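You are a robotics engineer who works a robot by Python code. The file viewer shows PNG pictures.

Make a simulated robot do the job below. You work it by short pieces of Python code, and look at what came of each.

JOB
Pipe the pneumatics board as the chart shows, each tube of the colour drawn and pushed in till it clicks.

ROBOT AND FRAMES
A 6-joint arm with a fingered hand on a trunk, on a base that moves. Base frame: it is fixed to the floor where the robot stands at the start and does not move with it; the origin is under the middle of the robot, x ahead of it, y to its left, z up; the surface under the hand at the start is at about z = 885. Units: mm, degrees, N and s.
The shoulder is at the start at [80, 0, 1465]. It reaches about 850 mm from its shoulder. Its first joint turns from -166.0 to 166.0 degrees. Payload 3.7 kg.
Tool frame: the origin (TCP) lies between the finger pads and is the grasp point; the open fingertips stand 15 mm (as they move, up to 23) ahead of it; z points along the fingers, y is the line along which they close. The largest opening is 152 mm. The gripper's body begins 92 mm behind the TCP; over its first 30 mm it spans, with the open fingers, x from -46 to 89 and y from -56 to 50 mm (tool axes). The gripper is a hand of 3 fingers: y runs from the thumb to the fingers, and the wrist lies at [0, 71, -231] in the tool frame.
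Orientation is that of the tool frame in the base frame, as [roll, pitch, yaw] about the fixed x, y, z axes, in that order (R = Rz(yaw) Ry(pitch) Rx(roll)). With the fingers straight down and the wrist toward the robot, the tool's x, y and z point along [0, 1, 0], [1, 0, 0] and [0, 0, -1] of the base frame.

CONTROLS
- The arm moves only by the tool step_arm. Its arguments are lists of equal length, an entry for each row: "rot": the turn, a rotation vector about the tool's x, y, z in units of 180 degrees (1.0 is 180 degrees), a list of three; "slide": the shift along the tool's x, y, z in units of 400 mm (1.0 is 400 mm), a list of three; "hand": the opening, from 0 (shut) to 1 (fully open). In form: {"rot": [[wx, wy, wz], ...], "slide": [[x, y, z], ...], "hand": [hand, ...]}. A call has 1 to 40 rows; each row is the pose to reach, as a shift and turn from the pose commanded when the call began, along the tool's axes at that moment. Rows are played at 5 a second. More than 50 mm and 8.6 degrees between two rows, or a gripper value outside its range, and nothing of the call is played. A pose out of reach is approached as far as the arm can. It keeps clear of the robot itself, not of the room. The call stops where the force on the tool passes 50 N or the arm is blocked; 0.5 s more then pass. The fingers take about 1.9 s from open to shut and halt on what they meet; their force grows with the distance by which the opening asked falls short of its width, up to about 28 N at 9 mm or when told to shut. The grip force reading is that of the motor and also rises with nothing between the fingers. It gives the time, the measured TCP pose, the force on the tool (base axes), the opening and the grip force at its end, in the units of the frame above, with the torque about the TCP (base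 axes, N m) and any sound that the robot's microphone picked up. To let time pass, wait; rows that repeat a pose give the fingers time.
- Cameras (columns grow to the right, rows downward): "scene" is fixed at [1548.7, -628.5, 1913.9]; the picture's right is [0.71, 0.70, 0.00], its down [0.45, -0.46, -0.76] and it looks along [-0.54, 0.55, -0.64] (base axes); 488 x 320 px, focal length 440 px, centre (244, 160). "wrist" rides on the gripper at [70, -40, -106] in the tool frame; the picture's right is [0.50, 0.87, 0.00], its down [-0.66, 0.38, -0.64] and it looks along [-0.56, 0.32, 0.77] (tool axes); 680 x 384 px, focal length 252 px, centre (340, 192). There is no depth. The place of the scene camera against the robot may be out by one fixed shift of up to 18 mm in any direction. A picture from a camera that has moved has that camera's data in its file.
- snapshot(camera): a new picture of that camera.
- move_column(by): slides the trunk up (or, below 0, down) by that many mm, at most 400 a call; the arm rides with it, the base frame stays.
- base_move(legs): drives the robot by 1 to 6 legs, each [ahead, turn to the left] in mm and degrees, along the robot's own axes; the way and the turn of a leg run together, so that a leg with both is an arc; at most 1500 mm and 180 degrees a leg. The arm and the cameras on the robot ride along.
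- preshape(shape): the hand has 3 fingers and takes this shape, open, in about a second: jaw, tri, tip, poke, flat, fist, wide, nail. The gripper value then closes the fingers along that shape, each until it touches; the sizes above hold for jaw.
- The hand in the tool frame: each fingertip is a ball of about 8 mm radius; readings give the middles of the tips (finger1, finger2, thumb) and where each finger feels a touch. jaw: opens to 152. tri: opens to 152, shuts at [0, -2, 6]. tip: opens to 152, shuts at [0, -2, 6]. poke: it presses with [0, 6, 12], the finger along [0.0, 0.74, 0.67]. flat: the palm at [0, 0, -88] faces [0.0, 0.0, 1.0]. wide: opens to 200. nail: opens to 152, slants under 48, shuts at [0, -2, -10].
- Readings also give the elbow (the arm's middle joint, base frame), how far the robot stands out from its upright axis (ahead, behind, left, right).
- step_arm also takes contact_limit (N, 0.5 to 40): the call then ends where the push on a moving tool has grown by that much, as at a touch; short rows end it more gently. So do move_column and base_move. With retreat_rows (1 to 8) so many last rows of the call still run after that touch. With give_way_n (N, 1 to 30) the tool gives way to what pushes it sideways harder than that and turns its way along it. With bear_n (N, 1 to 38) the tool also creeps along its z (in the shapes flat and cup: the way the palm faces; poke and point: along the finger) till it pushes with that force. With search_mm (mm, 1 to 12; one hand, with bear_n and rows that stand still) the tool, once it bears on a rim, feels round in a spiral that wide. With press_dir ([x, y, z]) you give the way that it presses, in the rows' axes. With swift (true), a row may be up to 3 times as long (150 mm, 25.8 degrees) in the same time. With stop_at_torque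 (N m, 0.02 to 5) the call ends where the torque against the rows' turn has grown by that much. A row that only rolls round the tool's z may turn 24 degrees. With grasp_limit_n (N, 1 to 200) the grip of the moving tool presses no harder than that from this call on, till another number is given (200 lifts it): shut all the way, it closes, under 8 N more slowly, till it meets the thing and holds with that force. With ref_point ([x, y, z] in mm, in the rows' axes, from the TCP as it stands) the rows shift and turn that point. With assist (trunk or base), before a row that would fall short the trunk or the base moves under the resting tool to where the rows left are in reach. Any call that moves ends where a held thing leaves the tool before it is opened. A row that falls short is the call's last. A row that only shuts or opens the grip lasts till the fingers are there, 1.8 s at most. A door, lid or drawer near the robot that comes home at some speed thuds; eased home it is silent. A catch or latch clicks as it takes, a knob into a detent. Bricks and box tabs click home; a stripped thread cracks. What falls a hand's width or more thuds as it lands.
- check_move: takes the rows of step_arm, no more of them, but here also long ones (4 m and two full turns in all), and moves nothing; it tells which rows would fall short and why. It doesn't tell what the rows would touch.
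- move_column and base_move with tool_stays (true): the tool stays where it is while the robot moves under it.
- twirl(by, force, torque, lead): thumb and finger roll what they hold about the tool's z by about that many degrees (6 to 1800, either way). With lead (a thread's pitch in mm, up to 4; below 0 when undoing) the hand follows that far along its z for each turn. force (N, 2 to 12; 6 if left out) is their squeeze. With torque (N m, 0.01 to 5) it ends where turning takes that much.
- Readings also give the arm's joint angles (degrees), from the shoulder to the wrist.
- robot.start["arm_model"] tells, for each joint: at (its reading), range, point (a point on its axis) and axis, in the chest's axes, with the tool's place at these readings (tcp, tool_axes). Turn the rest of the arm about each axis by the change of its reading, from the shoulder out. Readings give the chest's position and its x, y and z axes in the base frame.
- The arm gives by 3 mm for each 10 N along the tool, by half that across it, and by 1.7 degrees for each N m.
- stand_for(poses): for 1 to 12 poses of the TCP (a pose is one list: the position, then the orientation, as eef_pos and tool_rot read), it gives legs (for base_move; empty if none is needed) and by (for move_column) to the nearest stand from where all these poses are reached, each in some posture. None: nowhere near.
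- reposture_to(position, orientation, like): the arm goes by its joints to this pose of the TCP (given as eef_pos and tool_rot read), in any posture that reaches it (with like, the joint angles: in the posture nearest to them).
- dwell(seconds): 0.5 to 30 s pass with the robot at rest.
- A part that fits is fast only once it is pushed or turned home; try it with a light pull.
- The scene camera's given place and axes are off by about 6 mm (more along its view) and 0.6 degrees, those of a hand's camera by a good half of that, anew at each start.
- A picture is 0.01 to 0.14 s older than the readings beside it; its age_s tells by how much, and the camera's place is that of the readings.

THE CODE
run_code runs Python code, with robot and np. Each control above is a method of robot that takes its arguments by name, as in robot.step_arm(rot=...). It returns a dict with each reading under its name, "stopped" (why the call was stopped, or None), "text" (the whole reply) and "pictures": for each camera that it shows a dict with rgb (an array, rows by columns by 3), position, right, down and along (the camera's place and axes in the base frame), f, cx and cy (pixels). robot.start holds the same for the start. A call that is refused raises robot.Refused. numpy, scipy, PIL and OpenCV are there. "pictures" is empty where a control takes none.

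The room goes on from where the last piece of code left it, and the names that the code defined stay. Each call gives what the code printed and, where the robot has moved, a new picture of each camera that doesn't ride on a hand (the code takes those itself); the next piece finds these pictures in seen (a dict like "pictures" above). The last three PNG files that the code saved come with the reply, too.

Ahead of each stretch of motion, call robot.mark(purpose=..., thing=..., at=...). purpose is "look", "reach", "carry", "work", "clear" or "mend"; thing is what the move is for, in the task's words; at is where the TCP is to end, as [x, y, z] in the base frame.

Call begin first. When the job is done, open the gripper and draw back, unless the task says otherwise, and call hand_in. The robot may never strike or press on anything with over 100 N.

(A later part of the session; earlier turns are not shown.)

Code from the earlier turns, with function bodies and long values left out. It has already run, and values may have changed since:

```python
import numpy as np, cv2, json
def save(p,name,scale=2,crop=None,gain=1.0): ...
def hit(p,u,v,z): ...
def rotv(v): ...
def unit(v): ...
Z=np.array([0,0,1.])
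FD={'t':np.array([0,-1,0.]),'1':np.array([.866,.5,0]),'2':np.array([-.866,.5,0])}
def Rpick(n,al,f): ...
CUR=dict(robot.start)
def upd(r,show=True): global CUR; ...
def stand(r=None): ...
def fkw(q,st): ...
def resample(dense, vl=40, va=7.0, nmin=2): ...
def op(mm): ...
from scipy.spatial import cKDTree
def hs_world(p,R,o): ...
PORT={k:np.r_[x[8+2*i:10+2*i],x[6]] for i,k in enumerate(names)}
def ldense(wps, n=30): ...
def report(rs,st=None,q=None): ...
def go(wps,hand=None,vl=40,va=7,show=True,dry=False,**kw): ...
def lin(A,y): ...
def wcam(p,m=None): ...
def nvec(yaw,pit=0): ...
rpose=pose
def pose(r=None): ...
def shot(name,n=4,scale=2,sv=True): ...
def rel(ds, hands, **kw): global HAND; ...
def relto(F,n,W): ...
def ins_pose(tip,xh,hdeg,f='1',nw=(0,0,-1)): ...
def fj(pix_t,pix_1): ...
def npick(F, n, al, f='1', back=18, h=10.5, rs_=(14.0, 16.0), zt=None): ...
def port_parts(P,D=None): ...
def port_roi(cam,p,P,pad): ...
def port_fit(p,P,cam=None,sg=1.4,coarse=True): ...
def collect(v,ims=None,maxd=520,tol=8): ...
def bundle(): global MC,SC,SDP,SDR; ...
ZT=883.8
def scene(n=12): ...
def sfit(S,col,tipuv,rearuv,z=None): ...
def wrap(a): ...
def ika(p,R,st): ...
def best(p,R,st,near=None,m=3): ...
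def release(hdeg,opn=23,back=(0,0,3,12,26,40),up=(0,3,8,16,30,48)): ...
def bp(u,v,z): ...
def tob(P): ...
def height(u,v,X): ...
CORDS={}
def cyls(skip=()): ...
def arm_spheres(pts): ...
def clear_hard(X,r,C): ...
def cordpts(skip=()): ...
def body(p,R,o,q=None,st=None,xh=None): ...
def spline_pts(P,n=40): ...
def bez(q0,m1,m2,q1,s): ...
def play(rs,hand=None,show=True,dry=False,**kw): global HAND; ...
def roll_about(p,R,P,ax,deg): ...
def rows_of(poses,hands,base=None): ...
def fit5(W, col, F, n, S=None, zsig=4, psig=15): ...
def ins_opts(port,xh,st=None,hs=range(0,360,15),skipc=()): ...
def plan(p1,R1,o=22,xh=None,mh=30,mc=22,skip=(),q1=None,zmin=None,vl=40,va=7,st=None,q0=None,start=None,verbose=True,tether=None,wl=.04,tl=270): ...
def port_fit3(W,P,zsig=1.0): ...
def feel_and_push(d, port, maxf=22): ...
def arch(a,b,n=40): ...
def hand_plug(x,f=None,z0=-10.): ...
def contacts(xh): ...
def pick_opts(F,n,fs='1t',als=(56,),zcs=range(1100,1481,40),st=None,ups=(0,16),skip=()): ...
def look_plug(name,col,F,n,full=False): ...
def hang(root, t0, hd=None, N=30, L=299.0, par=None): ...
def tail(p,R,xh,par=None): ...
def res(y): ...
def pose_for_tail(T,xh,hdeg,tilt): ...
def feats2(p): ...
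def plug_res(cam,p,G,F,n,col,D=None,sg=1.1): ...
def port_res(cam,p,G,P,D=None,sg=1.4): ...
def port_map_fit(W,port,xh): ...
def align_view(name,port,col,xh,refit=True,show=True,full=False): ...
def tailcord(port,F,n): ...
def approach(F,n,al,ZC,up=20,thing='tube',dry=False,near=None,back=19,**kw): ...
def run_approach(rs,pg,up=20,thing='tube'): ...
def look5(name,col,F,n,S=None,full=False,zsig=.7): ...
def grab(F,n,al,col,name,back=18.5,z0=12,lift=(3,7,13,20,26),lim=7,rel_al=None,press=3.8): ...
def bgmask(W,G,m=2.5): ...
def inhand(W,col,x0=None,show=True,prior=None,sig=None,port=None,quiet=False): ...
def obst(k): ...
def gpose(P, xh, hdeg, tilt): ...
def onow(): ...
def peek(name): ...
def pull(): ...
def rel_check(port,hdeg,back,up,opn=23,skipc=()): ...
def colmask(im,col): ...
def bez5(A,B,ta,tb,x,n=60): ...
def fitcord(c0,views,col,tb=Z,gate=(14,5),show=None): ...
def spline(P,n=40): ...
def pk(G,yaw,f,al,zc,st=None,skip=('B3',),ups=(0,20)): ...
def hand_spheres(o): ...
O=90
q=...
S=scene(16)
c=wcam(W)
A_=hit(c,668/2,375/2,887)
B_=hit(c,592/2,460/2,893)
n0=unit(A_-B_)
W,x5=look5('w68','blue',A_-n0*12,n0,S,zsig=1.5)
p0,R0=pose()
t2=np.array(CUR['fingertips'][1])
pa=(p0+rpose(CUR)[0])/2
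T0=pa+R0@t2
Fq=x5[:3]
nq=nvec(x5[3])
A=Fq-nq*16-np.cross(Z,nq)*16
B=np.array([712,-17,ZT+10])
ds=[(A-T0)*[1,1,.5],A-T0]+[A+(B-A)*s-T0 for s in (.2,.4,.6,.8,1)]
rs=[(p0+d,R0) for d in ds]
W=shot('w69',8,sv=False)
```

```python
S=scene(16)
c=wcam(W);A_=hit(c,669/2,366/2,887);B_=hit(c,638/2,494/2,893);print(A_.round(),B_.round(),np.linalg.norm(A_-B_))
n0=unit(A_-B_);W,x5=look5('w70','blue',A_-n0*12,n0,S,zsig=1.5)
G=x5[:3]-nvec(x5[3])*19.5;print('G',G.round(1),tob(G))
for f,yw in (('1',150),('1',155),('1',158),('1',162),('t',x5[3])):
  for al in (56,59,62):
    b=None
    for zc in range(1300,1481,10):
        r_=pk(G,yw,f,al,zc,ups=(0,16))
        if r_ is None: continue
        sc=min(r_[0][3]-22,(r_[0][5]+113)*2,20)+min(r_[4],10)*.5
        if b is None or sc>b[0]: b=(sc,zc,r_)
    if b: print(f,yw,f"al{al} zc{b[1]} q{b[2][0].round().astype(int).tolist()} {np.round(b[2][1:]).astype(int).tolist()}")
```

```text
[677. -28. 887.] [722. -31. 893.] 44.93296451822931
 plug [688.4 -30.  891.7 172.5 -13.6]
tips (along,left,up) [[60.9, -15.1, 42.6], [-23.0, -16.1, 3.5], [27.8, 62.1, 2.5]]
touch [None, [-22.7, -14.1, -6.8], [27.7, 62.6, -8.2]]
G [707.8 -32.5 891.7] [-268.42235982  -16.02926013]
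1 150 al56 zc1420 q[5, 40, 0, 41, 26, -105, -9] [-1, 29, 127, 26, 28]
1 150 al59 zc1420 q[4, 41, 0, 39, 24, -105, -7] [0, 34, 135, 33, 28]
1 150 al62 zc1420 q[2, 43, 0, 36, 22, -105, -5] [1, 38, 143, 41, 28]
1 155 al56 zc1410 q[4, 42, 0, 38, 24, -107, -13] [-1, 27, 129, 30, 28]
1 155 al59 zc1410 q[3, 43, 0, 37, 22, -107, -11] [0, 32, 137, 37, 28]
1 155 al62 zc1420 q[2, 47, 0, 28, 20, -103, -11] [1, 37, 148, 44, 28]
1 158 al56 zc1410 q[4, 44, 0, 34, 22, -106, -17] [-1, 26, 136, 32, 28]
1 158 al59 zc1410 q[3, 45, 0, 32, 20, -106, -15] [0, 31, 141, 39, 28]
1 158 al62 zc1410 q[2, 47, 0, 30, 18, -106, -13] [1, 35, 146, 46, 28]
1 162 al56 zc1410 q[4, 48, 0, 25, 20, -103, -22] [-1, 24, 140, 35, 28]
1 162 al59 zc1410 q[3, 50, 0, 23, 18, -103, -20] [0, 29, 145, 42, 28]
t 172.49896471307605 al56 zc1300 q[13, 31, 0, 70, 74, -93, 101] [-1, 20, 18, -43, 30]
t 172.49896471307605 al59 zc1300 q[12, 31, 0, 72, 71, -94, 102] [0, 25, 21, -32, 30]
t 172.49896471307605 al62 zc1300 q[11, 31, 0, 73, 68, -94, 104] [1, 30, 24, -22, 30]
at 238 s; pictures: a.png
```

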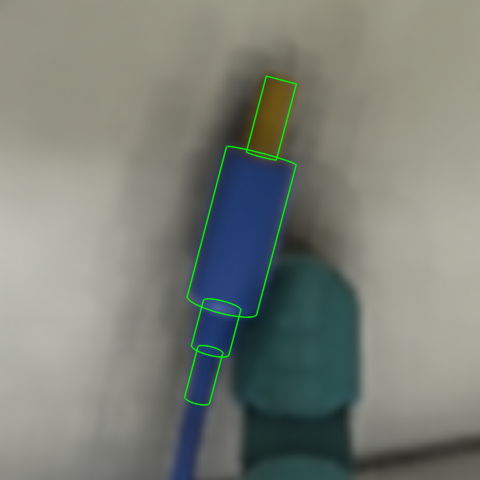

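```python
r=rel([[-.5,-3,1.5],[-1,-6,2]],[op(O)]*2)
robot.mark(purpose='reach',thing='free end of the blue tube',at=[699,-31,893])
upd(robot.move_column(by=22),False)
W=shot('w71',8,sv=False);S=scene(12)
W,x5=look5('w71','blue',x5[:3]+[0,-2,0],nvec(x5[3]-6,x5[4]),S,zsig=1.5,full=True)
G=x5[:3]-nvec(x5[3])*19.5;print('G',G.round(1),tob(G),stand())
```

```text
t 239.1 p [665.6, -45.6, 914.9] rot [164.6, -24.7, 172.4] F [0.5, 0.2, 1.0] op 91.1 gf 0.0 stop None
   q [-1.2, 32.5, 0.0, 60.7, 30.1, -111.0, 14.8] base [825.1, -600.0, 95.0] zc 1423.0 tips [[46.3, 26.9, 5.3], [-46.1, 25.7, 6.1], [-0.1, -53.9, 7.6]] {'touch': [None, None, [-5.3, -58.8, 15.0]], "joints allow a turn about the tool's z of": [150.0, -190.0], 'stops so far': 1}
 plug [689.4 -36.9 890.4 180.3 -14.1]
tips (along,left,up) [[60.7, -23.8, 66.4], [-21.8, -11.4, 26.8], [39.4, 57.3, 26.7]]
G [708.9 -36.8 890.4] [-267.67618237  -20.41494137] (825.1, -600.0, 95.0, 1445.1)
at 240 s; pictures: scene, a.png
```

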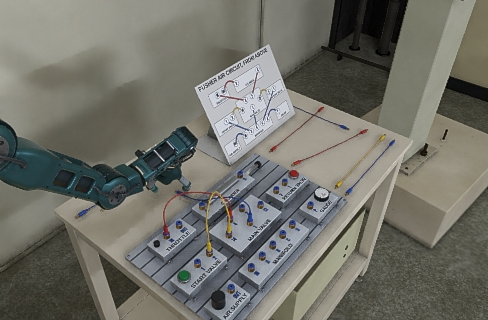

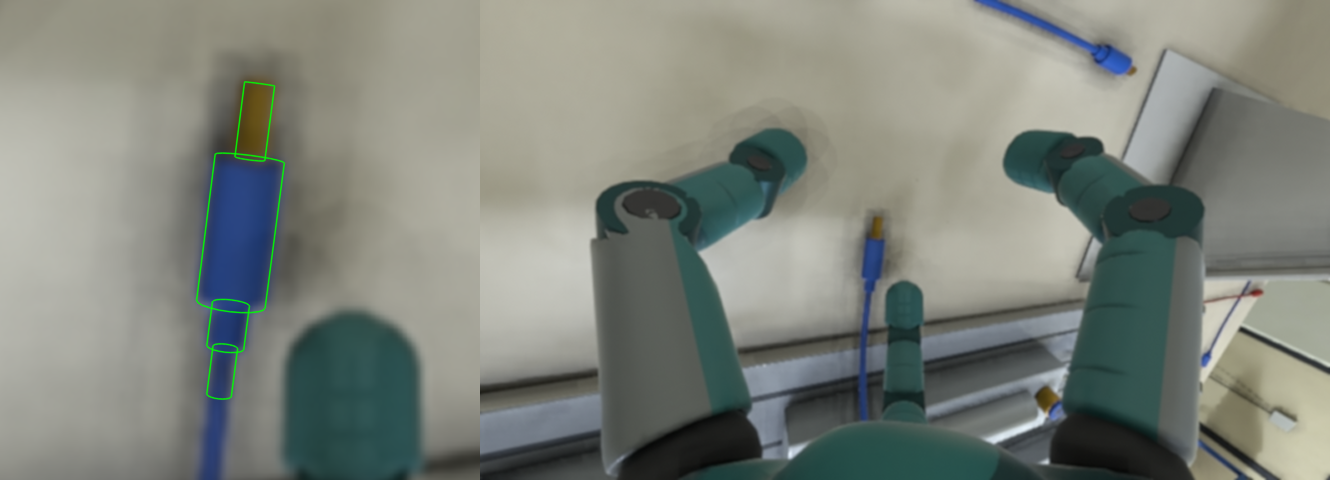

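```python
def gpick(x5,yaw,al,roll,f,back=19.5,hh=None):
    # side tips' midpoint at the axis point 'back' behind the sleeve's face; rolled about the plug's heading; lowered till the hand stands on the table
    n3=nvec(x5[3],x5[4]);G=x5[:3]-n3*back;nq=nvec(yaw)
    R=rotv(nq*np.radians(roll))@Rpick(nq,al,f);side=[k for k in '12t' if k!=f];T=np.mean([FD[k]*14-10*Z for k in side],0)
    p=G-R@T
    if hh is None:
        X,r_=hs_world(p,R,22);low=(X[:27,2]-r_[:27]).min()
        R0=Rpick(nq,al,f);p0,_=npick(G+nq*back,nq,al,f,rs_=(14,14),back=back);X0,r0=hs_world(p0,R0,22);low0=(X0[:27,2]-r0[:27]).min()
        hh=max(low0,ZT)-low if False else (low0-low)
    up=R@np.cross(np.cross(Z,FD[f]),R.T@n3);up=unit(up*np.sign(up[2]))
    return p+up*hh/up[2],R,hh
for yaw in (165,170,175,180):
  for roll in (0,5,8,12):
    o=[]
    for al in (56,60):
      p_,R_,hh=gpick(x5,yaw,al,roll,'1');b=None
      for zc in range(1340,1481,10):
        st_=stand()[:3]+(zc,);Q=[best(p_+[0,0,u],R_,st_) for u in (-3,16)]
        if any(q is None for q in Q): continue
        sc=min(Q[0][3]-22,(Q[1][5]+113)*2,20)
        if b is None or sc>b[0]:
            X,r_=body(p_,R_,22,Q[0],st_);c=clear_hard(X,r_,cyls());k=cKDTree(cordpts(('B3',))).query(X)[0]-r_
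            b=(sc,f"al{al} hh{hh:.1f} zc{zc} q{Q[0].round().astype(int).tolist()} {c[:27].min():.0f} {c[27:].min():.0f} cord {k.min():.0f}")
      if b: o.append(b[1])
    if o: print(yaw,roll,*o)
```

```text
at 240 s; pictures: none, as the robot has not moved
```

```python
for yaw in (160,165,170,175,180):
  for roll in (-12,-8,-4,0,4,8):
    o=[]
    for al in (54,59):
      p_,R_,hh=gpick(x5,yaw,al,roll,'1');b=None
      for zc in range(1340,1481,10):
        st_=stand()[:3]+(zc,);Q=[best(p_+[0,0,u],R_,st_) for u in (-3,12)]
        if any(q is None for q in Q): continue
        sc=min(Q[0][3]-22,(Q[1][5]+113)*2,20)
        if b is None or sc>b[0]:
            X,r_=body(p_,R_,22,Q[0],st_);c=clear_hard(X,r_,cyls());k=cKDTree(cordpts(('B3',))).query(X)[0]-r_
            b=(sc,f"al{al} hh{hh:.1f} p{p_.round()} zc{zc} q{Q[0].round().astype(int).tolist()} {c[:27].min():.0f} {c[27:].min():.0f} cord {k.min():.0f}")
      if b: o.append(b[1])
    if o: print(yaw,roll,*o)
```

```text
160 -12 al54 hh6.4 p[696. -33. 898.] zc1450 q[3, 32, 0, 50, 19, -99, -20] -1 35 cord 16 al59 hh6.5 p[697. -33. 897.] zc1460 q[1, 34, 0, 46, 15, -97, -17] -0 43 cord 29
160 -8 al54 hh4.0 p[697. -33. 895.] zc1450 q[4, 37, 0, 40, 20, -98, -22] -1 30 cord 19 al59 hh4.0 p[697. -33. 894.] zc1450 q[2, 38, 0, 39, 17, -99, -17] -0 39 cord 31
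160 -4 al54 hh1.6 p[697. -33. 893.] zc1430 q[4, 40, 0, 37, 21, -102, -21] -1 26 cord 22 al59 hh1.6 p[698. -33. 892.] zc1430 q[2, 42, 0, 36, 18, -103, -17] -0 34 cord 34
160 0 al54 hh-0.9 p[698. -33. 890.] zc1410 q[5, 44, 0, 33, 22, -105, -21] -1 21 cord 25 al59 hh-0.9 p[698. -33. 889.] zc1410 q[3, 45, 0, 31, 19, -106, -17] -0 30 cord 37
165 -12 al54 hh6.4 p[696. -34. 898.] zc1450 q[3, 35, 0, 45, 17, -98, -26] -1 31 cord 18 al59 hh6.5 p[696. -34. 897.] zc1460 q[1, 36, 0, 42, 14, -97, -22] -0 40 cord 29
165 -8 al54 hh4.0 p[696. -34. 895.] zc1440 q[4, 39, 0, 39, 18, -100, -26] -1 27 cord 21 al59 hh4.0 p[697. -34. 894.] zc1440 q[2, 40, 0, 39, 15, -101, -22] -0 36 cord 33
165 -4 al54 hh1.6 p[697. -34. 893.] zc1420 q[4, 42, 0, 35, 19, -104, -26] -1 23 cord 26 al59 hh1.6 p[697. -34. 892.] zc1420 q[2, 43, 0, 35, 16, -105, -22] -0 32 cord 37
165 0 al54 hh-0.9 p[697. -34. 890.] zc1400 q[5, 47, 0, 30, 20, -106, -25] -1 20 cord 30
170 -12 al54 hh6.4 p[696. -35. 898.] zc1450 q[3, 37, 0, 40, 15, -97, -31] -1 28 cord 20 al59 hh6.5 p[696. -35. 897.] zc1450 q[1, 37, 0, 42, 12, -99, -27] -0 37 cord 31
170 -8 al54 hh4.0 p[696. -35. 895.] zc1430 q[4, 41, 0, 37, 16, -102, -31] -1 25 cord 25 al59 hh4.0 p[696. -35. 894.] zc1440 q[2, 42, 0, 33, 13, -100, -27] -0 34 cord 35
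170 -4 al54 hh1.6 p[697. -35. 893.] zc1410 q[4, 45, 0, 32, 17, -105, -30] -1 22 cord 30 al59 hh1.6 p[697. -35. 892.] zc1420 q[2, 47, 0, 27, 13, -102, -27] -0 31 cord 40
175 -12 al54 hh6.4 p[695. -36. 898.] zc1440 q[3, 39, 0, 39, 14, -99, -36] -1 26 cord 23 al59 hh6.5 p[696. -36. 897.] zc1450 q[1, 40, 0, 37, 10, -98, -32] -0 35 cord 33
175 -8 al54 hh4.0 p[696. -36. 895.] zc1420 q[4, 43, 0, 35, 14, -103, -35] -1 23 cord 29 al59 hh4.0 p[696. -36. 894.] zc1430 q[1, 44, 0, 33, 11, -101, -32] -0 32 cord 39
175 -4 al54 hh1.6 p[696. -36. 893.] zc1400 q[4, 48, 0, 29, 15, -105, -35] -1 21 cord 35 al59 hh1.6 p[697. -36. 892.] zc1410 q[2, 49, 0, 25, 11, -103, -32] -0 29 cord 44
180 -12 al54 hh6.4 p[695. -37. 898.] zc1430 q[3, 41, 0, 38, 12, -101, -40] -1 24 cord 27 al59 hh6.5 p[696. -37. 897.] zc1440 q[1, 41, 0, 37, 8, -100, -36] -0 33 cord 36
180 -8 al54 hh4.0 p[696. -37. 895.] zc1410 q[3, 45, 0, 33, 12, -104, -40] -1 22 cord 34 al59 hh4.0 p[696. -37. 894.] zc1420 q[1, 45, 0, 32, 9, -103, -36] -0 31 cord 42
180 -4 al54 hh1.6 p[696. -37. 893.] zc1390 q[3, 51, 0, 25, 12, -105, -40] -1 19 cord 41
at 240 s; pictures: none, as the robot has not moved
```

```python
YW,AL,RO=175,57,-6.5
p_,R_,hh=gpick(x5,YW,AL,RO,'1');dz=stand()[3]-1416;print(p_,hh)
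r=go([(p_+[0,0,17+dz],R_)],op(22));assert not r['stopped']
upd(robot.move_column(by=-dz))
S=scene(12);W,x5n=look5('w72','blue',x5[:3],nvec(*x5[3:]),S,zsig=1.,full=True)
```

```text
[696.34627545 -35.60115252 893.7650416 ] 3.1126153585569227
rows 7 err 0.0 margin 1.0 J4min 42.0 |J6|min 111.0 dq 9 elbow z 1174 chart 179 qend [   2.   42.    0.   42.   13. -111.  -31.]
t 242.0 p [694.5, -33.7, 941.3] rot [156.0, -24.6, -147.9] F [-0.6, 0.2, -0.3] op 22.4 gf 0.1 stop None
   q [2.5, 44.3, 0.0, 38.6, 12.8, -109.1, -31.9] base [825.1, -600.0, 95.0] zc 1445.1 tips [[16.5, 9.1, -10.6], [-15.3, 9.0, -9.9], [0.3, -20.2, -10.2]] {"joints allow a turn about the tool's z of": [20.0, -150.0], 'stops so far': 1}
t 243.0 p [695.3, -35.7, 911.7] rot [156.1, -24.6, -147.9] F [-0.4, -1.0, -0.2] op 22.4 gf 0.1 stop None
   q [2.5, 44.3, 0.0, 38.3, 12.8, -108.9, -31.9] base [825.1, -600.0, 95.0] zc 1417.9 tips [[16.5, 9.1, -10.6], [-16.2, 10.0, -10.6], [0.3, -20.2, -10.2]] {'stops so far': 1}
 plug [ 690.2  -36.3  892.1 -180.   -14.8]
tips (along,left,up) [[4.0, 0.9, 39.1], [-20.8, -15.7, 25.9], [-18.3, 18.3, 21.2]]
at 243 s; pictures: scene, a.png
```

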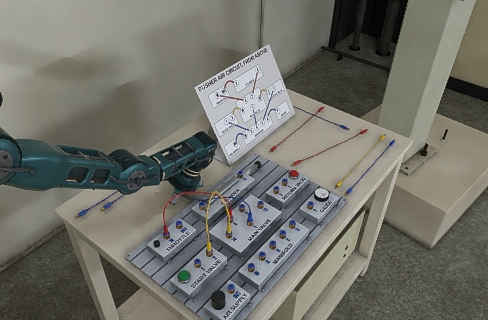

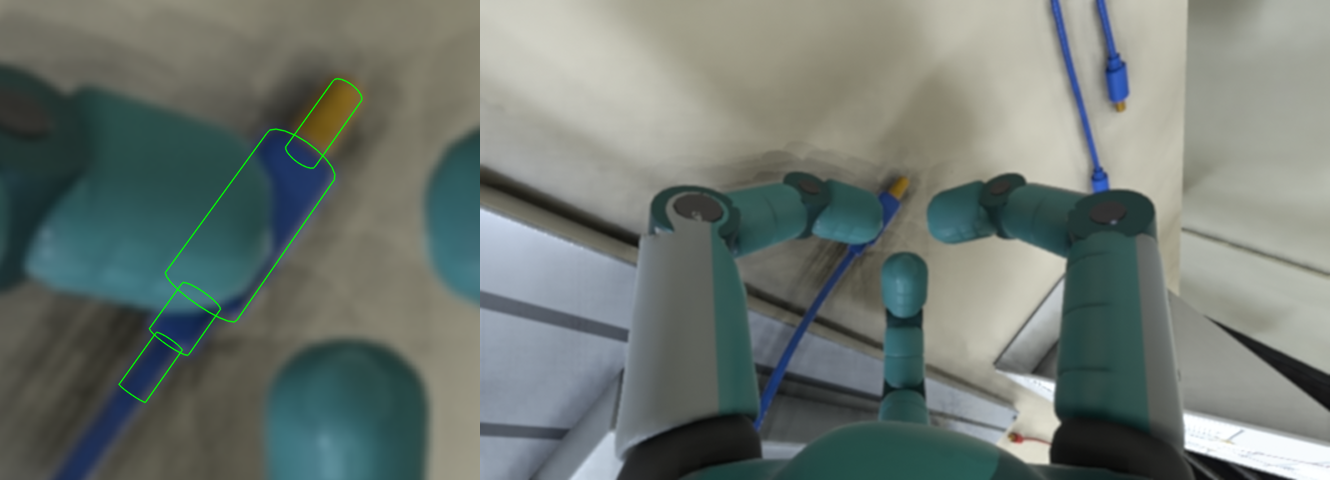

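```python
def grab2(p1,R1,x5,col,name,press=3,z0=12,lift=(3,7,13,20),lim=6,rel_al=45,touch=True):
    F=x5[:3];n=nvec(x5[3])
    zs=[z for z in (12,7,4,2,0,-2,-4,-6) if z<=z0 and (touch or z>=0)]
    r=play([(p1+[0,0,z],R1) for z in zs],contact_limit=5,show=False)
    W=shot(name+'a',2,sv=False);relto(F,n,W);print(' ',r['stopped'] and r['stopped'][:18],r['ft_force'],r['eef_pos'])
    if touch: assert r['stopped'],'no touch'
    r=rel([[0,0,-press/2],[0,0,-press],[0,0,-press],[0,0,-press]],[op(22),0,0,0],grasp_limit_n=6)
    W=shot(name+'b',2,sv=False);relto(F,n,W)
    robot.mark(purpose='carry',thing=col+' tube end',at=(p1+[0,0,lift[-1]]).tolist())
    r=rel([[0,0,z] for z in lift],[0]*len(lift),grasp_limit_n=lim)
    W=shot(name+'c',8,sv=False);xh=inhand(W,col,[0,-3,18.5,rel_al,0]);contacts(xh)
    return xh
x5=x5n.copy();x5[2]=891.3
p_,R_,hh=gpick(x5,YW,AL,RO,'1')
xh=grab2(p_,R_,x5,'blue','w73',press=3)
```

```text
rows 8 err 0.0 margin 6.0 J4min 29.0 |J6|min 102.0 dq 2 elbow z 1193 chart 171 qend [   3.   46.    0.   29.   12. -102.  -33.]
tips (along,left,up) [[3.0, -0.2, 22.0], [-21.9, -16.9, 9.0], [-19.2, 16.0, 3.4]]
touch [None, None, [-30.4, 35.7, -7.9]]
  stopped in row 7:  [-0.1, -0.6, 1.3] [697.5, -33.5, 894.7]
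t 246.2 p [697.4, -34.5, 893.3] rot [156.3, -24.1, -148.1] F [-0.1, -1.8, 6.4] op 11.0 gf 5.3 stop None
   q [2.5, 47.7, 0.0, 27.1, 12.0, -101.1, -33.5] base [825.1, -600.0, 95.0] zc 1416.5 tips [[6.5, 3.3, -9.9], [-12.6, 7.7, -9.7], [0.1, -15.4, -10.9]] {'mean force': [-0.56, -0.82, 5.81], 'touch': [None, [-11.7, 1.1, -1.9], [-4.2, -39.7, -9.2]], "joints allow a turn about the tool's z of": [0.0, -140.0], 'stops so far': 1}
tips (along,left,up) [[-6.8, 0.6, 14.5], [-20.0, -12.5, 8.2], [-18.8, 13.8, 5.8]]
touch [None, [-17.4, -7.5, -0.4], [-29.6, 32.4, -6.3]]
t 247.5 p [696.5, -33.9, 912.2] rot [156.0, -24.1, -147.8] F [0.0, 0.5, 1.1] op 10.5 gf 2.7 stop None
   q [2.5, 44.3, 0.0, 38.6, 12.4, -108.7, -31.8] base [825.1, -600.0, 95.0] zc 1418.6 tips [[6.9, 3.7, -12.0], [-12.8, 6.8, -10.0], [-0.3, -14.6, -10.3]] {'touch': [None, [-9.3, 0.0, -2.2], [-5.2, -10.0, -2.3]], "joints allow a turn about the tool's z of": [20.0, -150.0], 'stops so far': 1}
in hand [-1.  -6.1 19.3 46.1 -1.8] tip [10.8  4.  16.1]
 tips(along,lat,up) [[-10.0, 1.0, 17.8], [-20.2, 13.2, 5.6], [-19.5, -11.5, 5.9]] touch [None, [-14.8, 5.8, -0.3], [-15.6, -5.0, -1.2]]
at 248 s; pictures: scene, a.png
```

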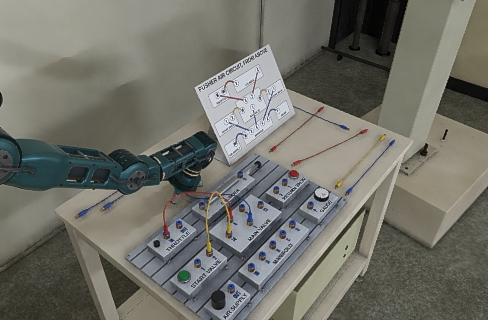

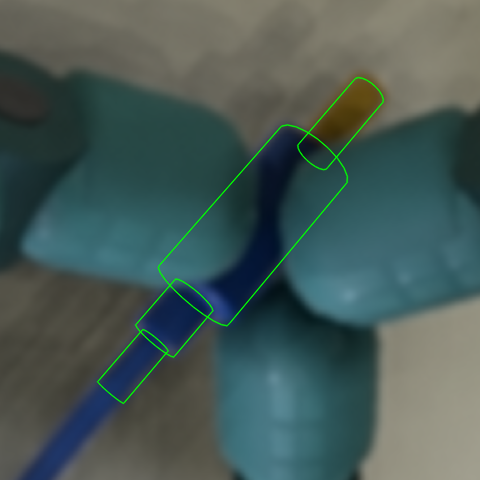

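```python
r=rel([[0,0,0],[0,0,0],[0,0,0]],[0]*3,grasp_limit_n=13)
W=shot('w74',8,sv=False);xh=inhand(W,'blue',xh);contacts(xh)
```

```text
t 248.4 p [696.3, -34.2, 912.7] rot [156.1, -24.1, -147.8] F [0.2, -1.6, -0.3] op 9.5 gf 6.0 stop None
   q [2.5, 44.2, 0.0, 38.8, 12.5, -108.9, -31.8] base [825.1, -600.0, 95.0] zc 1418.6 tips [[5.7, 3.0, -13.4], [-12.4, 6.7, -9.4], [-0.3, -14.6, -10.3]] {'mean force': [-0.26, -0.03, 0.13], 'touch': [None, [-11.2, -0.5, -2.1], [-5.3, -10.7, -2.3]], "joints allow a turn about the tool's z of": [20.0, -150.0], 'stops so far': 1}
in hand [-0.8 -5.9 19.6 45.  -2. ] tip [10.6  3.9 16.5]
 tips(along,lat,up) [[-12.5, 0.8, 17.8], [-19.9, 12.8, 5.2], [-19.8, -11.7, 5.7]] touch [None, [-16.3, 6.1, -1.8], [-16.0, -5.6, -1.6]]
at 248 s; pictures: scene, a.png
```

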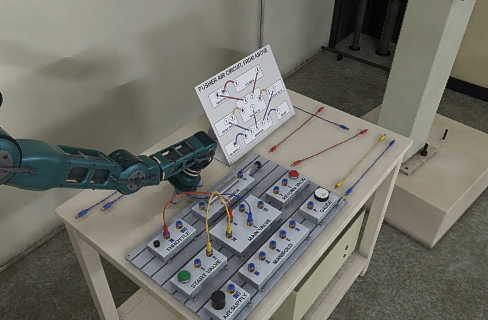

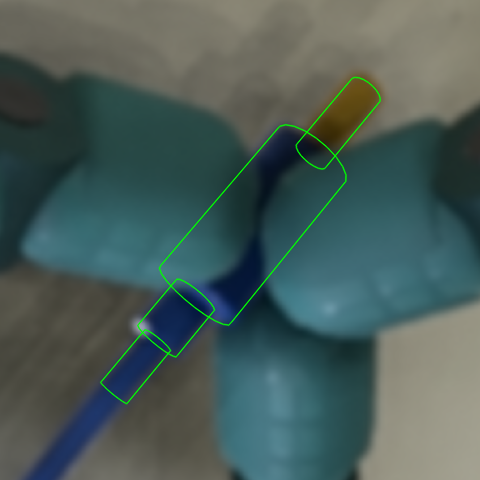

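```python
robot.mark(purpose='mend',thing='blue tube end, gripped anew',at=[698,-30,890])
xq=np.array([690.5,-27,891.3,160,-14.])
p_,R_,hh=gpick(xq,158,58,0,'1');print(p_,hh)
p0,R0=pose()
rs=resample(ldense([(p0,R0),(p_+[0,0,13],R_)]),40,7)+[(p_+[0,0,z],R_) for z in (8,4,2,0,-2,-4)]
r=play(rs,contact_limit=5)
W=shot('w75',8,sv=False);xh=inhand(W,'blue',xh);contacts(xh)
Fh,nh=hand_plug(xh);print((W['tp']+W['tR']@Fh).round(1),(W['tR']@nh).round(2))
```

```text
[698.25970066 -29.42293887 889.52887228] -1.7174769641935654
rows 11 err 0.0 margin 5.0 J4min 25.0 |J6|min 101.0 dq 5 elbow z 1193 chart 175 qend [   4.   47.    0.   25.   20. -101.  -18.]
t 251.1 p [698.5, -28.7, 892.3] rot [162.7, -27.3, -167.5] F [-0.5, -0.3, 0.1] op 7.9 gf 10.2 stop stopped in row 11: the force on the tool changed by as much as was asked; the commanded pose now lies on the row's line, as far along as the tool got
   q [3.8, 48.7, 0.0, 23.6, 20.2, -101.1, -18.1] base [825.1, -600.0, 95.0] zc 1418.6 tips [[2.2, 1.0, -15.9], [-12.7, 7.5, -9.3], [-0.3, -14.6, -10.3]] {'touch': [[-3.5, -2.5, -9.0], [-10.0, 0.1, -3.2], [-4.3, -8.7, -1.6]], "joints allow a turn about the tool's z of": [0.0, -160.0], 'stops so far': 1, 'stopped in row 11': "the force on the tool changed by as much as was asked; the commanded pose now lies on the row's line, as far along as the tool got"}
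in hand [-0.8 -4.1 18.2 52.7 -2.4] tip [13.6  5.5 11.6]
 tips(along,lat,up) [[-14.4, 0.7, 14.5], [-18.6, 13.6, 3.4], [-18.4, -11.7, 4.0]] touch [[-15.5, 0.5, 5.0], [-15.6, 6.0, -2.3], [-13.8, -4.4, -3.2]]
[692.8 -29.  890.8] [-0.94  0.33 -0.09]
at 251 s; pictures: scene, a.png
```

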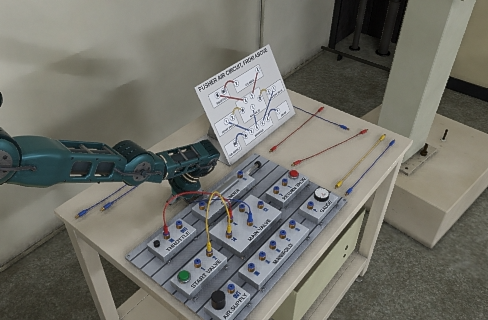

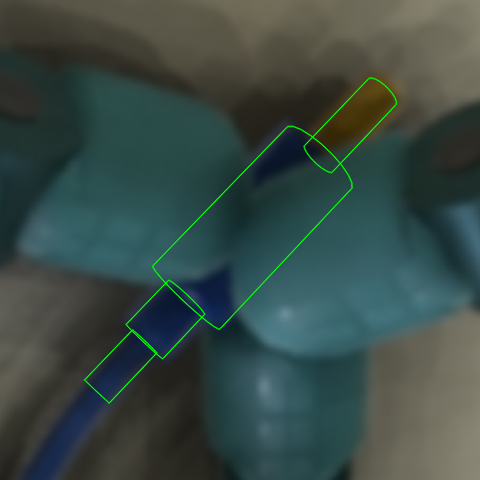

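```python
r=rel([[0,0,0],[0,0,0]],[op(21),op(21)])
W=shot('w76',8,sv=False);xq=inhand(W,'blue',xh);contacts(xq)
Fh,nh=hand_plug(xq);print((W['tp']+W['tR']@Fh).round(1),(W['tR']@nh).round(2))
W,x5n=look5('w76b','blue',W['tp']+W['tR']@Fh,W['tR']@nh,None,zsig=1.)
```

```text
t 252.4 p [698.5, -28.5, 892.2] rot [162.7, -27.3, -167.5] F [0.4, -0.8, -0.5] op 20.6 gf 0.0 stop None
   q [3.8, 48.7, 0.0, 23.7, 20.2, -101.1, -18.2] base [825.1, -600.0, 95.0] zc 1418.6 tips [[15.9, 10.0, -10.3], [-16.0, 8.9, -9.5], [0.4, -19.8, -10.0]] {'mean force': [0.07, 0.22, 0.07], "joints allow a turn about the tool's z of": [0.0, -160.0], 'stops so far': 1}
in hand [-1.1  2.2 19.  34.2 -9.7] tip [13.6  0.5 14. ]
 tips(along,lat,up) [[-5.3, 4.2, 19.3], [-22.8, 16.4, -4.5], [-17.7, -16.2, -4.3]] touch []
[691.5 -31.3 891. ] [-0.9   0.18 -0.4 ]
 plug [691.1 -32.4 892.5 174.2 -17.2]
tips (along,left,up) [[1.9, -7.0, 17.9], [-24.8, -15.1, 2.4], [-16.1, 16.9, 2.7]]
at 252 s; pictures: scene, a.png
```

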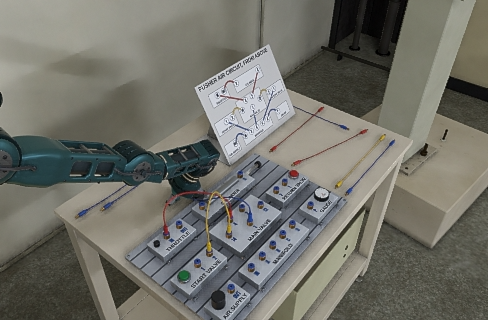

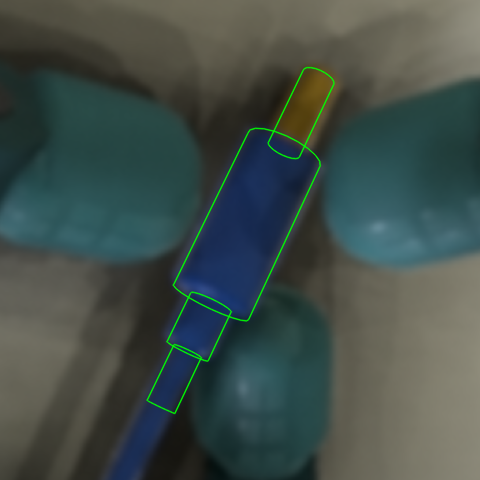

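```python
p0,R0=pose();nq=nvec(170)
G_=x5n[:3]-nvec(*x5n[3:])*19.5
p1,R1=roll_about(p0,R0,G_,Z,3);p1=p1+nq*2+Z*2
r=upd(robot.step_arm(**rows_of([(p1,R1)]*4,[op(21),0,0,0],(p0,R0)),grasp_limit_n=6));HAND=0
W=shot('w77',8,sv=False);xh=inhand(W,'blue',[0,-1,19,42,-5]);contacts(xh)
```

```text
t 254.0 p [696.6, -30.5, 895.2] rot [162.7, -27.3, -164.8] F [-0.3, -0.2, 0.0] op 9.6 gf 3.6 stop None
   q [3.4, 57.3, 0.0, 4.9, 18.8, -92.1, -23.4] base [825.1, -600.0, 95.0] zc 1418.4 tips [[5.5, 2.4, -12.2], [-13.1, 8.5, -9.9], [-0.3, -14.9, -9.3]] {'mean force': [-0.13, 0.0, 0.32], 'touch': [[-0.9, -1.5, -5.3], [-11.0, 1.4, -2.4], [-5.3, -9.8, -1.7]], "joints allow a turn about the tool's z of": [0.0, -10.0], 'stops so far': 1}
in hand [-0.6 -4.4 18.7 41.7 -5.3] tip [10.4  2.  15.8]
 tips(along,lat,up) [[-11.8, 0.6, 15.5], [-20.0, 14.5, 4.3], [-17.5, -12.1, 3.4]] touch [[-11.6, 0.4, 5.4], [-14.9, 7.7, -2.0], [-13.7, -4.8, -3.0]]
at 254 s; pictures: scene, a.png
```

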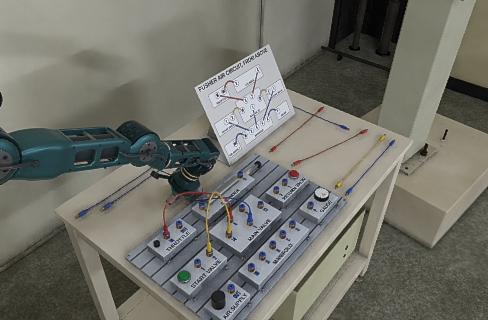

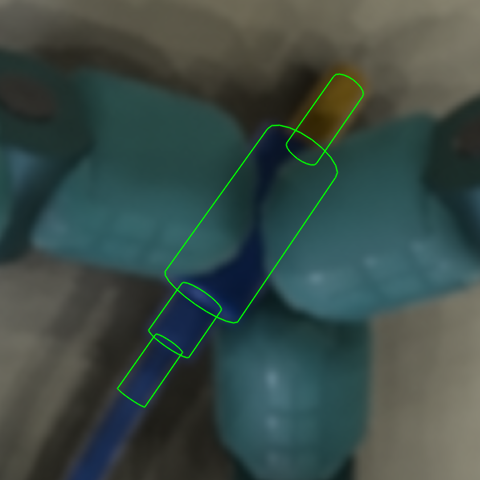

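```python
robot.mark(purpose='carry',thing='blue tube end to manifold port B',at=(PORT['mB']+[0,0,8]).tolist())
p0,R0=pose()
rs=[(p0+[1,0,4],rotv(Z*np.radians(-2))@R0),(p0+[3,1,10],rotv(Z*np.radians(-5))@R0),(p0+[8,4,18],rotv(Z*np.radians(-9))@R0)]
r=upd(robot.step_arm(**rows_of(rs,[0]*3,(p0,R0)),grasp_limit_n=13))
W=shot('w78',8,sv=False);xh=inhand(W,'blue',xh);contacts(xh)
```

```text
t 254.7 p [697.1, -27.8, 897.9] rot [162.7, -27.3, -167.0] F [0.3, -0.5, -0.3] op 7.5 gf 8.8 stop None
   q [3.6, 59.2, 0.0, 1.1, 19.7, -89.8, -22.5] base [825.1, -600.0, 95.0] zc 1418.4 tips [[0.8, 1.9, -14.8], [-13.3, 7.7, -9.0], [-0.5, -14.5, -9.1]] {'touch': [[-4.6, -2.5, -7.6], [-11.2, 1.3, -1.9], [-4.7, -9.7, -1.6]], 'out of reach, approached as far as the arm can': 'row 2 (row 2: joint 3 at its end (1 is at the shoulder); short by 6.0 mm and 3.0 degrees)', "joints allow a turn about the tool's z of": [0.0, 0.0], 'stops so far': 1}
in hand [-0.6 -5.1 18.7 45.1 -5. ] tip [11.2  2.7 15.1]
 tips(along,lat,up) [[-16.1, 2.1, 14.6], [-19.6, 13.9, 3.9], [-17.5, -11.7, 3.9]] touch [[-15.8, 1.0, 4.6], [-15.0, 7.7, -2.1], [-13.6, -5.0, -2.2]]
at 255 s; pictures: scene, a.png
```

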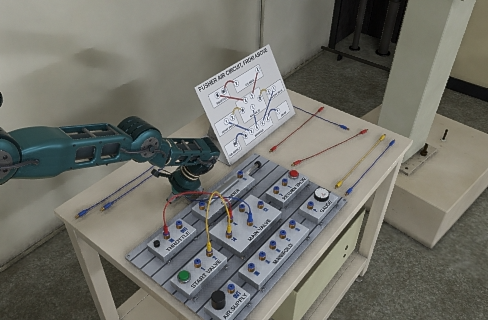

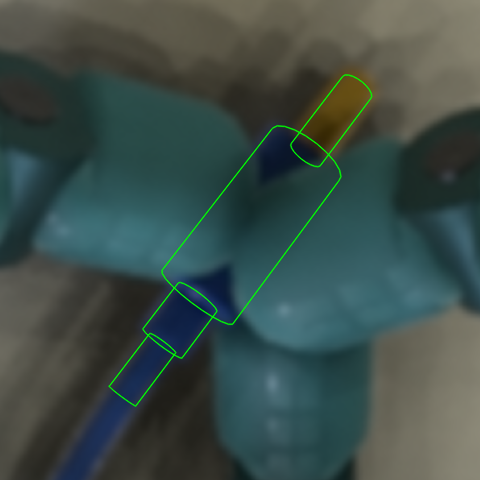

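```python
robot.mark(purpose='mend',thing='elbow back from its stop, blue tube end in hand',at=[715,-15,975])
upd(robot.move_column(by=55))
p0,R0=pose();q0=np.array(CUR['joint angles'])
# target: a little on the way to port B
for yw,dp in ((-20,[25,15,25]),(-30,[40,25,35]),(-35,[45,35,40])):
    p1=p0+dp;R1=rotv(Z*np.radians(yw))@R0;q1=best(p1,R1,stand(),[4,42,0,42,25,-105,-5])
    if q1 is None: print(yw,'none');continue
    P=np.array([fkw(q0+(q1-q0)*s,stand())[0] for s in np.linspace(0,1,7)]);print(yw,q1.round(),P.round().tolist())
```

```text
t 256.0 p [698.2, -28.4, 952.7] rot [162.8, -27.3, -167.0] F [0.3, -0.4, -0.9] op 6.9 gf 8.9 stop None
   q [3.6, 58.9, 0.0, 1.5, 19.7, -90.0, -22.5] base [825.1, -600.0, 95.0] zc 1473.0 tips [[3.0, 1.4, -12.1], [-13.0, 7.7, -9.3], [-0.5, -14.5, -9.1]] {'touch': [[-1.8, -0.9, -5.4], [-10.9, -0.4, -3.4], [-4.6, -10.6, -1.3]], 'stops so far': 1}
-20 [   7.   36.    0.   56.   30. -112.    6.] [[697.0, -24.0, 953.0], [701.0, -13.0, 952.0], [704.0, -5.0, 954.0], [708.0, -1.0, 957.0], [713.0, -1.0, 963.0], [717.0, -6.0, 969.0], [722.0, -14.0, 978.0]]
-30 [   8.   34.    0.   62.   33. -111.   16.] [[697.0, -24.0, 953.0], [703.0, -8.0, 953.0], [710.0, 4.0, 955.0], [717.0, 10.0, 960.0], [723.0, 10.0, 967.0], [730.0, 6.0, 977.0], [737.0, -4.0, 988.0]]
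-35 [   8.   34.    0.   62.   34. -109.   21.] [[697.0, -24.0, 953.0], [704.0, -5.0, 953.0], [712.0, 9.0, 956.0], [719.0, 17.0, 962.0], [727.0, 19.0, 970.0], [735.0, 15.0, 981.0], [742.0, 6.0, 993.0]]
at 256 s; pictures: scene
```

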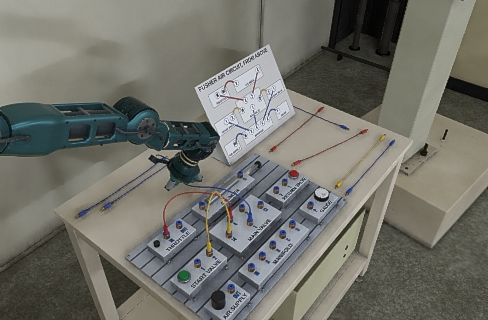

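```python
p1=p0+[40,25,35];R1=rotv(Z*np.radians(-30))@R0;q1=best(p1,R1,stand(),[4,42,0,42,25,-105,-5])
xc=xh.copy();xc[4]=0
stH=stand();stL=stH[:3]+(1360,);dz=stH[3]-1360
for W3 in ([960,100,1165],[980,90,1165]):
  for h3,t3 in ((200,-50),(185,-40),(215,-55)):
    wps=[gpose([825,85,1080],xc,272,-80),gpose(W3,xc,h3,t3)]
    rs=resample(ldense([(p1,R1)]+wps),40,7);print(W3,h3,t3,end=' ');report(rs,stH,q1)
for hd in (130,135,140,145):
    pI,RI=ins_pose(PORT['mB']+[0,0,22],xh,hd);print(hd,[None if (q:=best(pI-[0,0,z],RI,stL)) is None else q.round().tolist() for z in (0,35)])
```

```text
[960, 100, 1165] 200 -50 rows 18 err 0.0 margin 5.0 J4min 31.0 |J6|min 82.0 dq 7 elbow z 1214 chart 164 qend [ 22.  69.   0.  31.  33. -82. 112.]
[960, 100, 1165] 185 -40 rows 21 err 0.0 margin 5.0 J4min 23.0 |J6|min 74.0 dq 7 elbow z 1214 chart 165 qend [ 25.  72.   0.  23.  38. -74. 123.]
[960, 100, 1165] 215 -55 rows 16 err 0.0 margin 5.0 J4min 34.0 |J6|min 88.0 dq 7 elbow z 1214 chart 163 qend [ 22.  68.   0.  34.  34. -88.  98.]
[980, 90, 1165] 200 -50 rows 18 err 0.0 margin 5.0 J4min 35.0 |J6|min 85.0 dq 7 elbow z 1214 chart 163 qend [ 24.  68.   0.  35.  34. -85. 111.]
[980, 90, 1165] 185 -40 rows 21 err 0.0 margin 5.0 J4min 27.0 |J6|min 77.0 dq 7 elbow z 1214 chart 164 qend [ 27.  70.   0.  27.  38. -77. 123.]
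[980, 90, 1165] 215 -55 rows 16 err 0.0 margin 5.0 J4min 37.0 |J6|min 91.0 dq 7 elbow z 1214 chart 162 qend [ 24.  67.   0.  37.  34. -91.  97.]
130 [None, [50.0, 30.0, 0.0, 70.0, 55.0, -54.0, 165.0]]
135 [[51.0, 33.0, 0.0, 71.0, 56.0, -62.0, 166.0], [51.0, 33.0, 0.0, 64.0, 59.0, -58.0, 158.0]]
140 [[51.0, 37.0, 0.0, 65.0, 60.0, -65.0, 160.0], [51.0, 37.0, 0.0, 57.0, 63.0, -61.0, 152.0]]
145 [[52.0, 41.0, 0.0, 58.0, 63.0, -68.0, 153.0], [52.0, 41.0, 0.0, 49.0, 66.0, -64.0, 145.0]]
at 256 s; pictures: none, as the robot has not moved
```

```python
from scipy.spatial.transform import Rotation as Rot_
r=upd(robot.reposture_to(position=p1.tolist(),orientation=Rot_.from_matrix(R1).as_euler('xyz',degrees=True).tolist(),like=q1.tolist()))
W=shot('w79',8,sv=False);xh=inhand(W,'blue',xh);contacts(xh)
```

```text
t 258.6 p [736.4, -3.4, 988.1] rot [162.9, -27.1, 163.1] F [-0.2, 0.1, -0.5] op 6.8 gf 9.0 stop None
   q [7.8, 35.2, 0.0, 60.0, 32.4, -110.5, 15.8] base [825.1, -600.0, 95.0] zc 1470.6 tips [[4.2, 2.5, -12.6], [-13.0, 7.7, -9.3], [0.3, -15.1, -10.2]] {'touch': [[-2.4, -0.7, -3.6], [-10.8, 0.7, -2.5], [-5.6, -10.0, -2.0]], 'stops so far': 1}
in hand [-0.4 -4.3 20.4 32.  -1.9] tip [ 6.4  2.  19.7]
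 tips(along,lat,up) [[-16.3, 0.6, 15.8], [-20.5, 13.6, 3.6], [-20.3, -12.8, 4.2]] touch [[-12.6, 1.3, 4.8], [-15.3, 6.6, -1.4], [-14.9, -5.3, -2.4]]
at 259 s; pictures: scene, a.png
```

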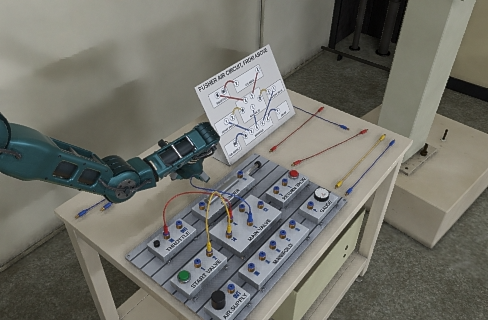

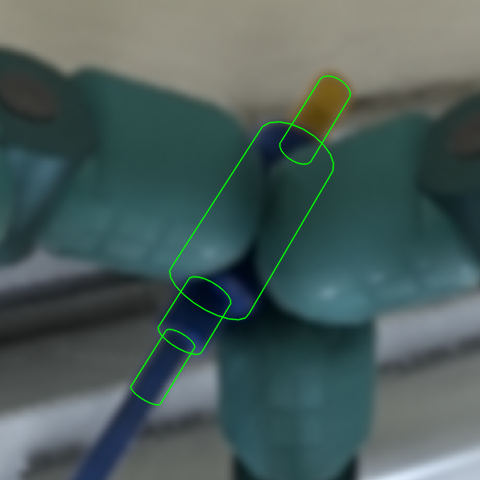

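```python
stH=stand()
for zc in (1330,1360,1390):
  stL=stH[:3]+(zc,)
  for hd in (140,150,160,170):
    pI,RI=ins_pose(PORT['mB']+[0,0,22],xh,hd);print(zc,hd,[None if (q:=best(pI-[0,0,z],RI,stL)) is None else q.round().astype(int).tolist() for z in (0,35)])
xc=xh.copy();xc[3]=42;xc[4]=0
wps=[gpose([825,85,1080],xc,272,-78),gpose([985,85,1165],xc,205,-48)]
rs=go(wps,dry=True)
```

```text
1330 140 [[47, 39, 0, 75, 45, -73, 166], [47, 38, 0, 70, 46, -68, 161]]
1330 150 [[48, 45, 0, 64, 52, -77, 154], [48, 44, 0, 59, 53, -73, 149]]
1330 160 [[48, 52, 0, 50, 57, -80, 142], [48, 52, 0, 42, 58, -76, 136]]
1330 170 [[48, 64, 0, 23, 60, -81, 125], None]
1360 140 [[47, 38, 0, 71, 46, -69, 162], [47, 37, 0, 65, 48, -64, 156]]
1360 150 [[48, 44, 0, 60, 53, -73, 150], [48, 43, 0, 53, 55, -69, 144]]
1360 160 [[48, 52, 0, 44, 58, -77, 137], [48, 53, 0, 32, 60, -72, 128]]
1360 170 [None, None]
1390 140 [[47, 37, 0, 66, 48, -65, 157], [47, 37, 0, 59, 51, -60, 151]]
1390 150 [[48, 43, 0, 54, 54, -70, 145], [48, 44, 0, 45, 57, -65, 137]]
1390 160 [[48, 53, 0, 34, 60, -73, 130], None]
1390 170 [None, None]
rows 18 err 0.0 margin 4.0 J4min 37.0 |J6|min 88.0 dq 7 elbow z 1211 chart 163 qend [ 25.  67.   0.  37.  34. -88. 107.]
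at 259 s; pictures: none, as the robot has not moved
```

```python
robot.mark(purpose='carry',thing='blue tube end to manifold port B',at=(PORT['mB']+[0,0,8]).tolist())
r=play(rs);assert not r['stopped']
upd(robot.move_column(by=-105))
W=shot('w80',8,sv=False);xh=inhand(W,'blue',xh);contacts(xh)
save(W,'b.png',1.5)
```

```text
rows 18 err 0.0 margin 4.0 J4min 37.0 |J6|min 88.0 dq 7 elbow z 1211 chart 163 qend [ 25.  67.   0.  37.  34. -88. 107.]
t 262.7 p [985.0, 85.1, 1164.7] rot [177.2, -5.4, 54.8] F [0.0, 0.1, -0.5] op 7.6 gf 8.3 stop None
   q [24.9, 68.2, 0.0, 34.0, 34.4, -86.7, 106.1] base [825.1, -600.0, 95.0] zc 1470.6 tips [[3.2, 1.9, -12.3], [-13.1, 6.7, -9.2], [0.4, -14.4, -9.5]] {'touch': [[-2.1, -1.2, -4.8], [-11.6, 0.8, -2.3], [-5.4, -8.8, -3.6]], "joints allow a turn about the tool's z of": [60.0, 0.0], 'stops so far': 1}
t 264.7 p [983.5, 84.9, 1061.4] rot [177.2, -5.3, 54.9] F [0.2, -0.6, -0.7] op 7.5 gf 9.9 stop None
   q [24.9, 68.0, 0.0, 33.7, 34.4, -86.4, 105.8] base [825.1, -600.0, 95.0] zc 1368.7 tips [[3.2, 1.9, -12.3], [-13.1, 6.7, -9.2], [0.4, -14.4, -9.5]] {'touch': [[-2.2, -0.9, -4.4], [-11.0, 1.3, -2.8], [-5.6, -9.0, -2.8]], 'stops so far': 1}
in hand [ 0.1 -3.7 21.2 28.1 -2.9] tip [ 5.4  1.4 21. ]
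 tips(along,lat,up) [[-18.2, 0.1, 14.2], [-21.6, 12.2, 2.4], [-20.0, -12.8, 3.6]] touch [[-14.1, 0.5, 5.1], [-16.0, 6.8, -1.4], [-15.7, -4.9, -1.8]]
at 265 s; pictures: scene, a.png, b.png
```

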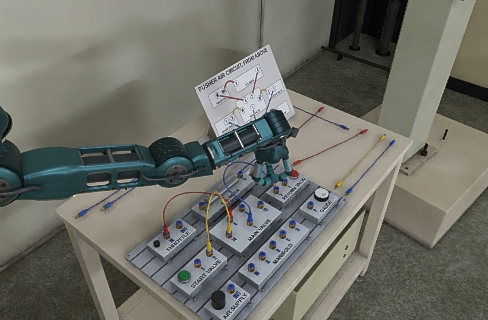

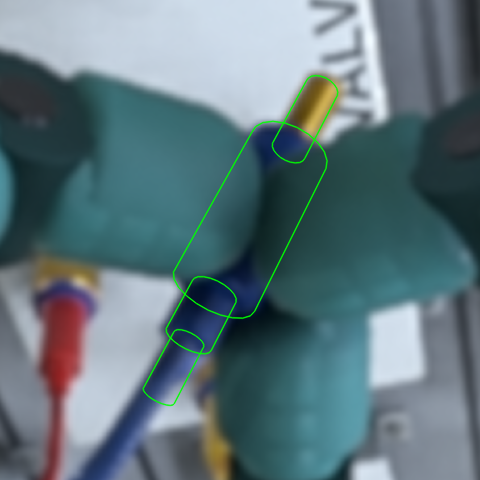

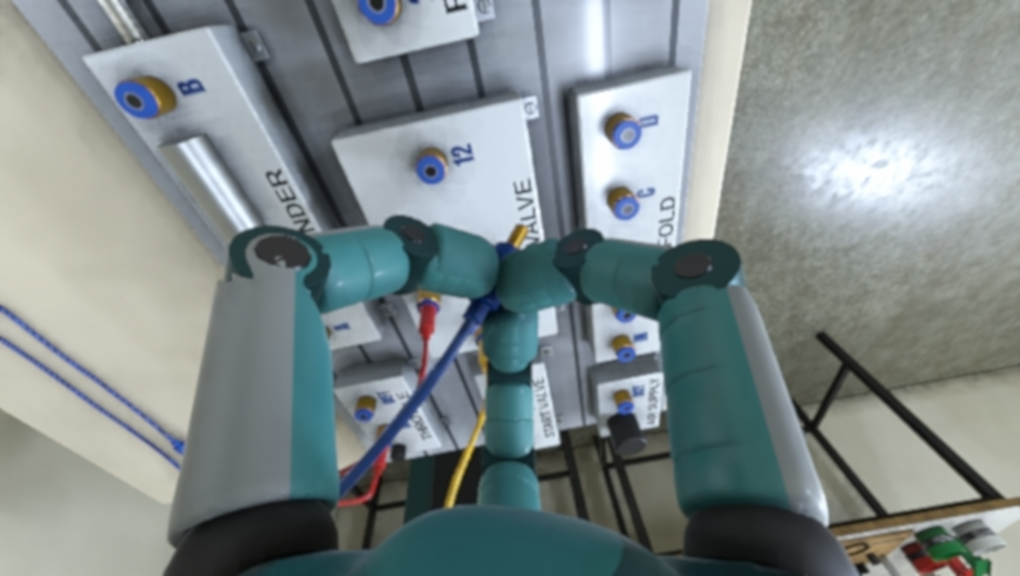

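```python
HH=152;p1,R1=ins_pose(PORT['mB']+[0,0,22],xh,HH)
rs=plan(p1,R1,o=12,xh=xh,mh=30,mc=20,skip=('B3',),tether='m1')
r=play(rs,grasp_limit_n=20);assert not r['stopped']
W,xh,X,d=align_view('w81','mB','blue',xh,full=True)
```

```text
cost 1.0 q1 [ 47.  44.   0.  60.  48. -73. 151.] rows 12
 p [[984, 89, 1059], [998, 78, 1048], [1011, 68, 1040], [1023, 57, 1033], [1036, 47, 1026], [1048, 35, 1019], [1060, 22, 1010], [1070, 7, 1000], [1080, -9, 985]]
 hard [98, 89, 82, 77, 74, 70, 62, 55, 49, 43, 31, 21] cord [99, 94, 89, 86, 84, 84, 83, 84, 85, 86, 87, 89] tether 123
rows 12 err 0.0 margin 21.0 J4min 39.0 |J6|min 73.0 dq 4 elbow z 1147 chart 302 qend [ 47.  44.   0.  60.  48. -73. 151.]
t 267.8 p [1078.6, -8.4, 983.9] rot [-167.8, 25.7, -1.1] F [-0.5, 0.6, 0.8] op 6.8 gf 14.3 stop None
   q [46.4, 44.9, 0.0, 57.5, 48.4, -72.3, 150.0] base [825.1, -600.0, 95.0] zc 1368.8 tips [[2.9, 1.4, -12.8], [-13.1, 6.7, -9.2], [0.4, -14.4, -9.5]] {'touch': [[-3.4, -0.8, -6.5], [-11.0, 1.1, -3.0], [-4.6, -9.2, -1.5]], "joints allow a turn about the tool's z of": [10.0, -40.0], 'stops so far': 1}
in hand [ 0.  -4.7 20.6 37.3 -1.2] tip [ 8.1  3.9 18.8]
 tips(along,lat,up) [[-16.6, -0.2, 14.5], [-20.8, 12.3, 3.4], [-19.8, -12.7, 4.5]] touch [[-15.6, 1.1, 5.5], [-16.4, 6.5, -1.1], [-14.7, -5.6, -1.7]]
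 port [1077.9   -6.3  942.4] 0.12 map [1076.1   -6.   942.6] tip-port [ 2.4 -1.9 20.6] n [ 0.117 -0.113 -0.987] eef-cam [-2.7 -0.1 -0. ]
at 268 s; pictures: scene, a.png
```

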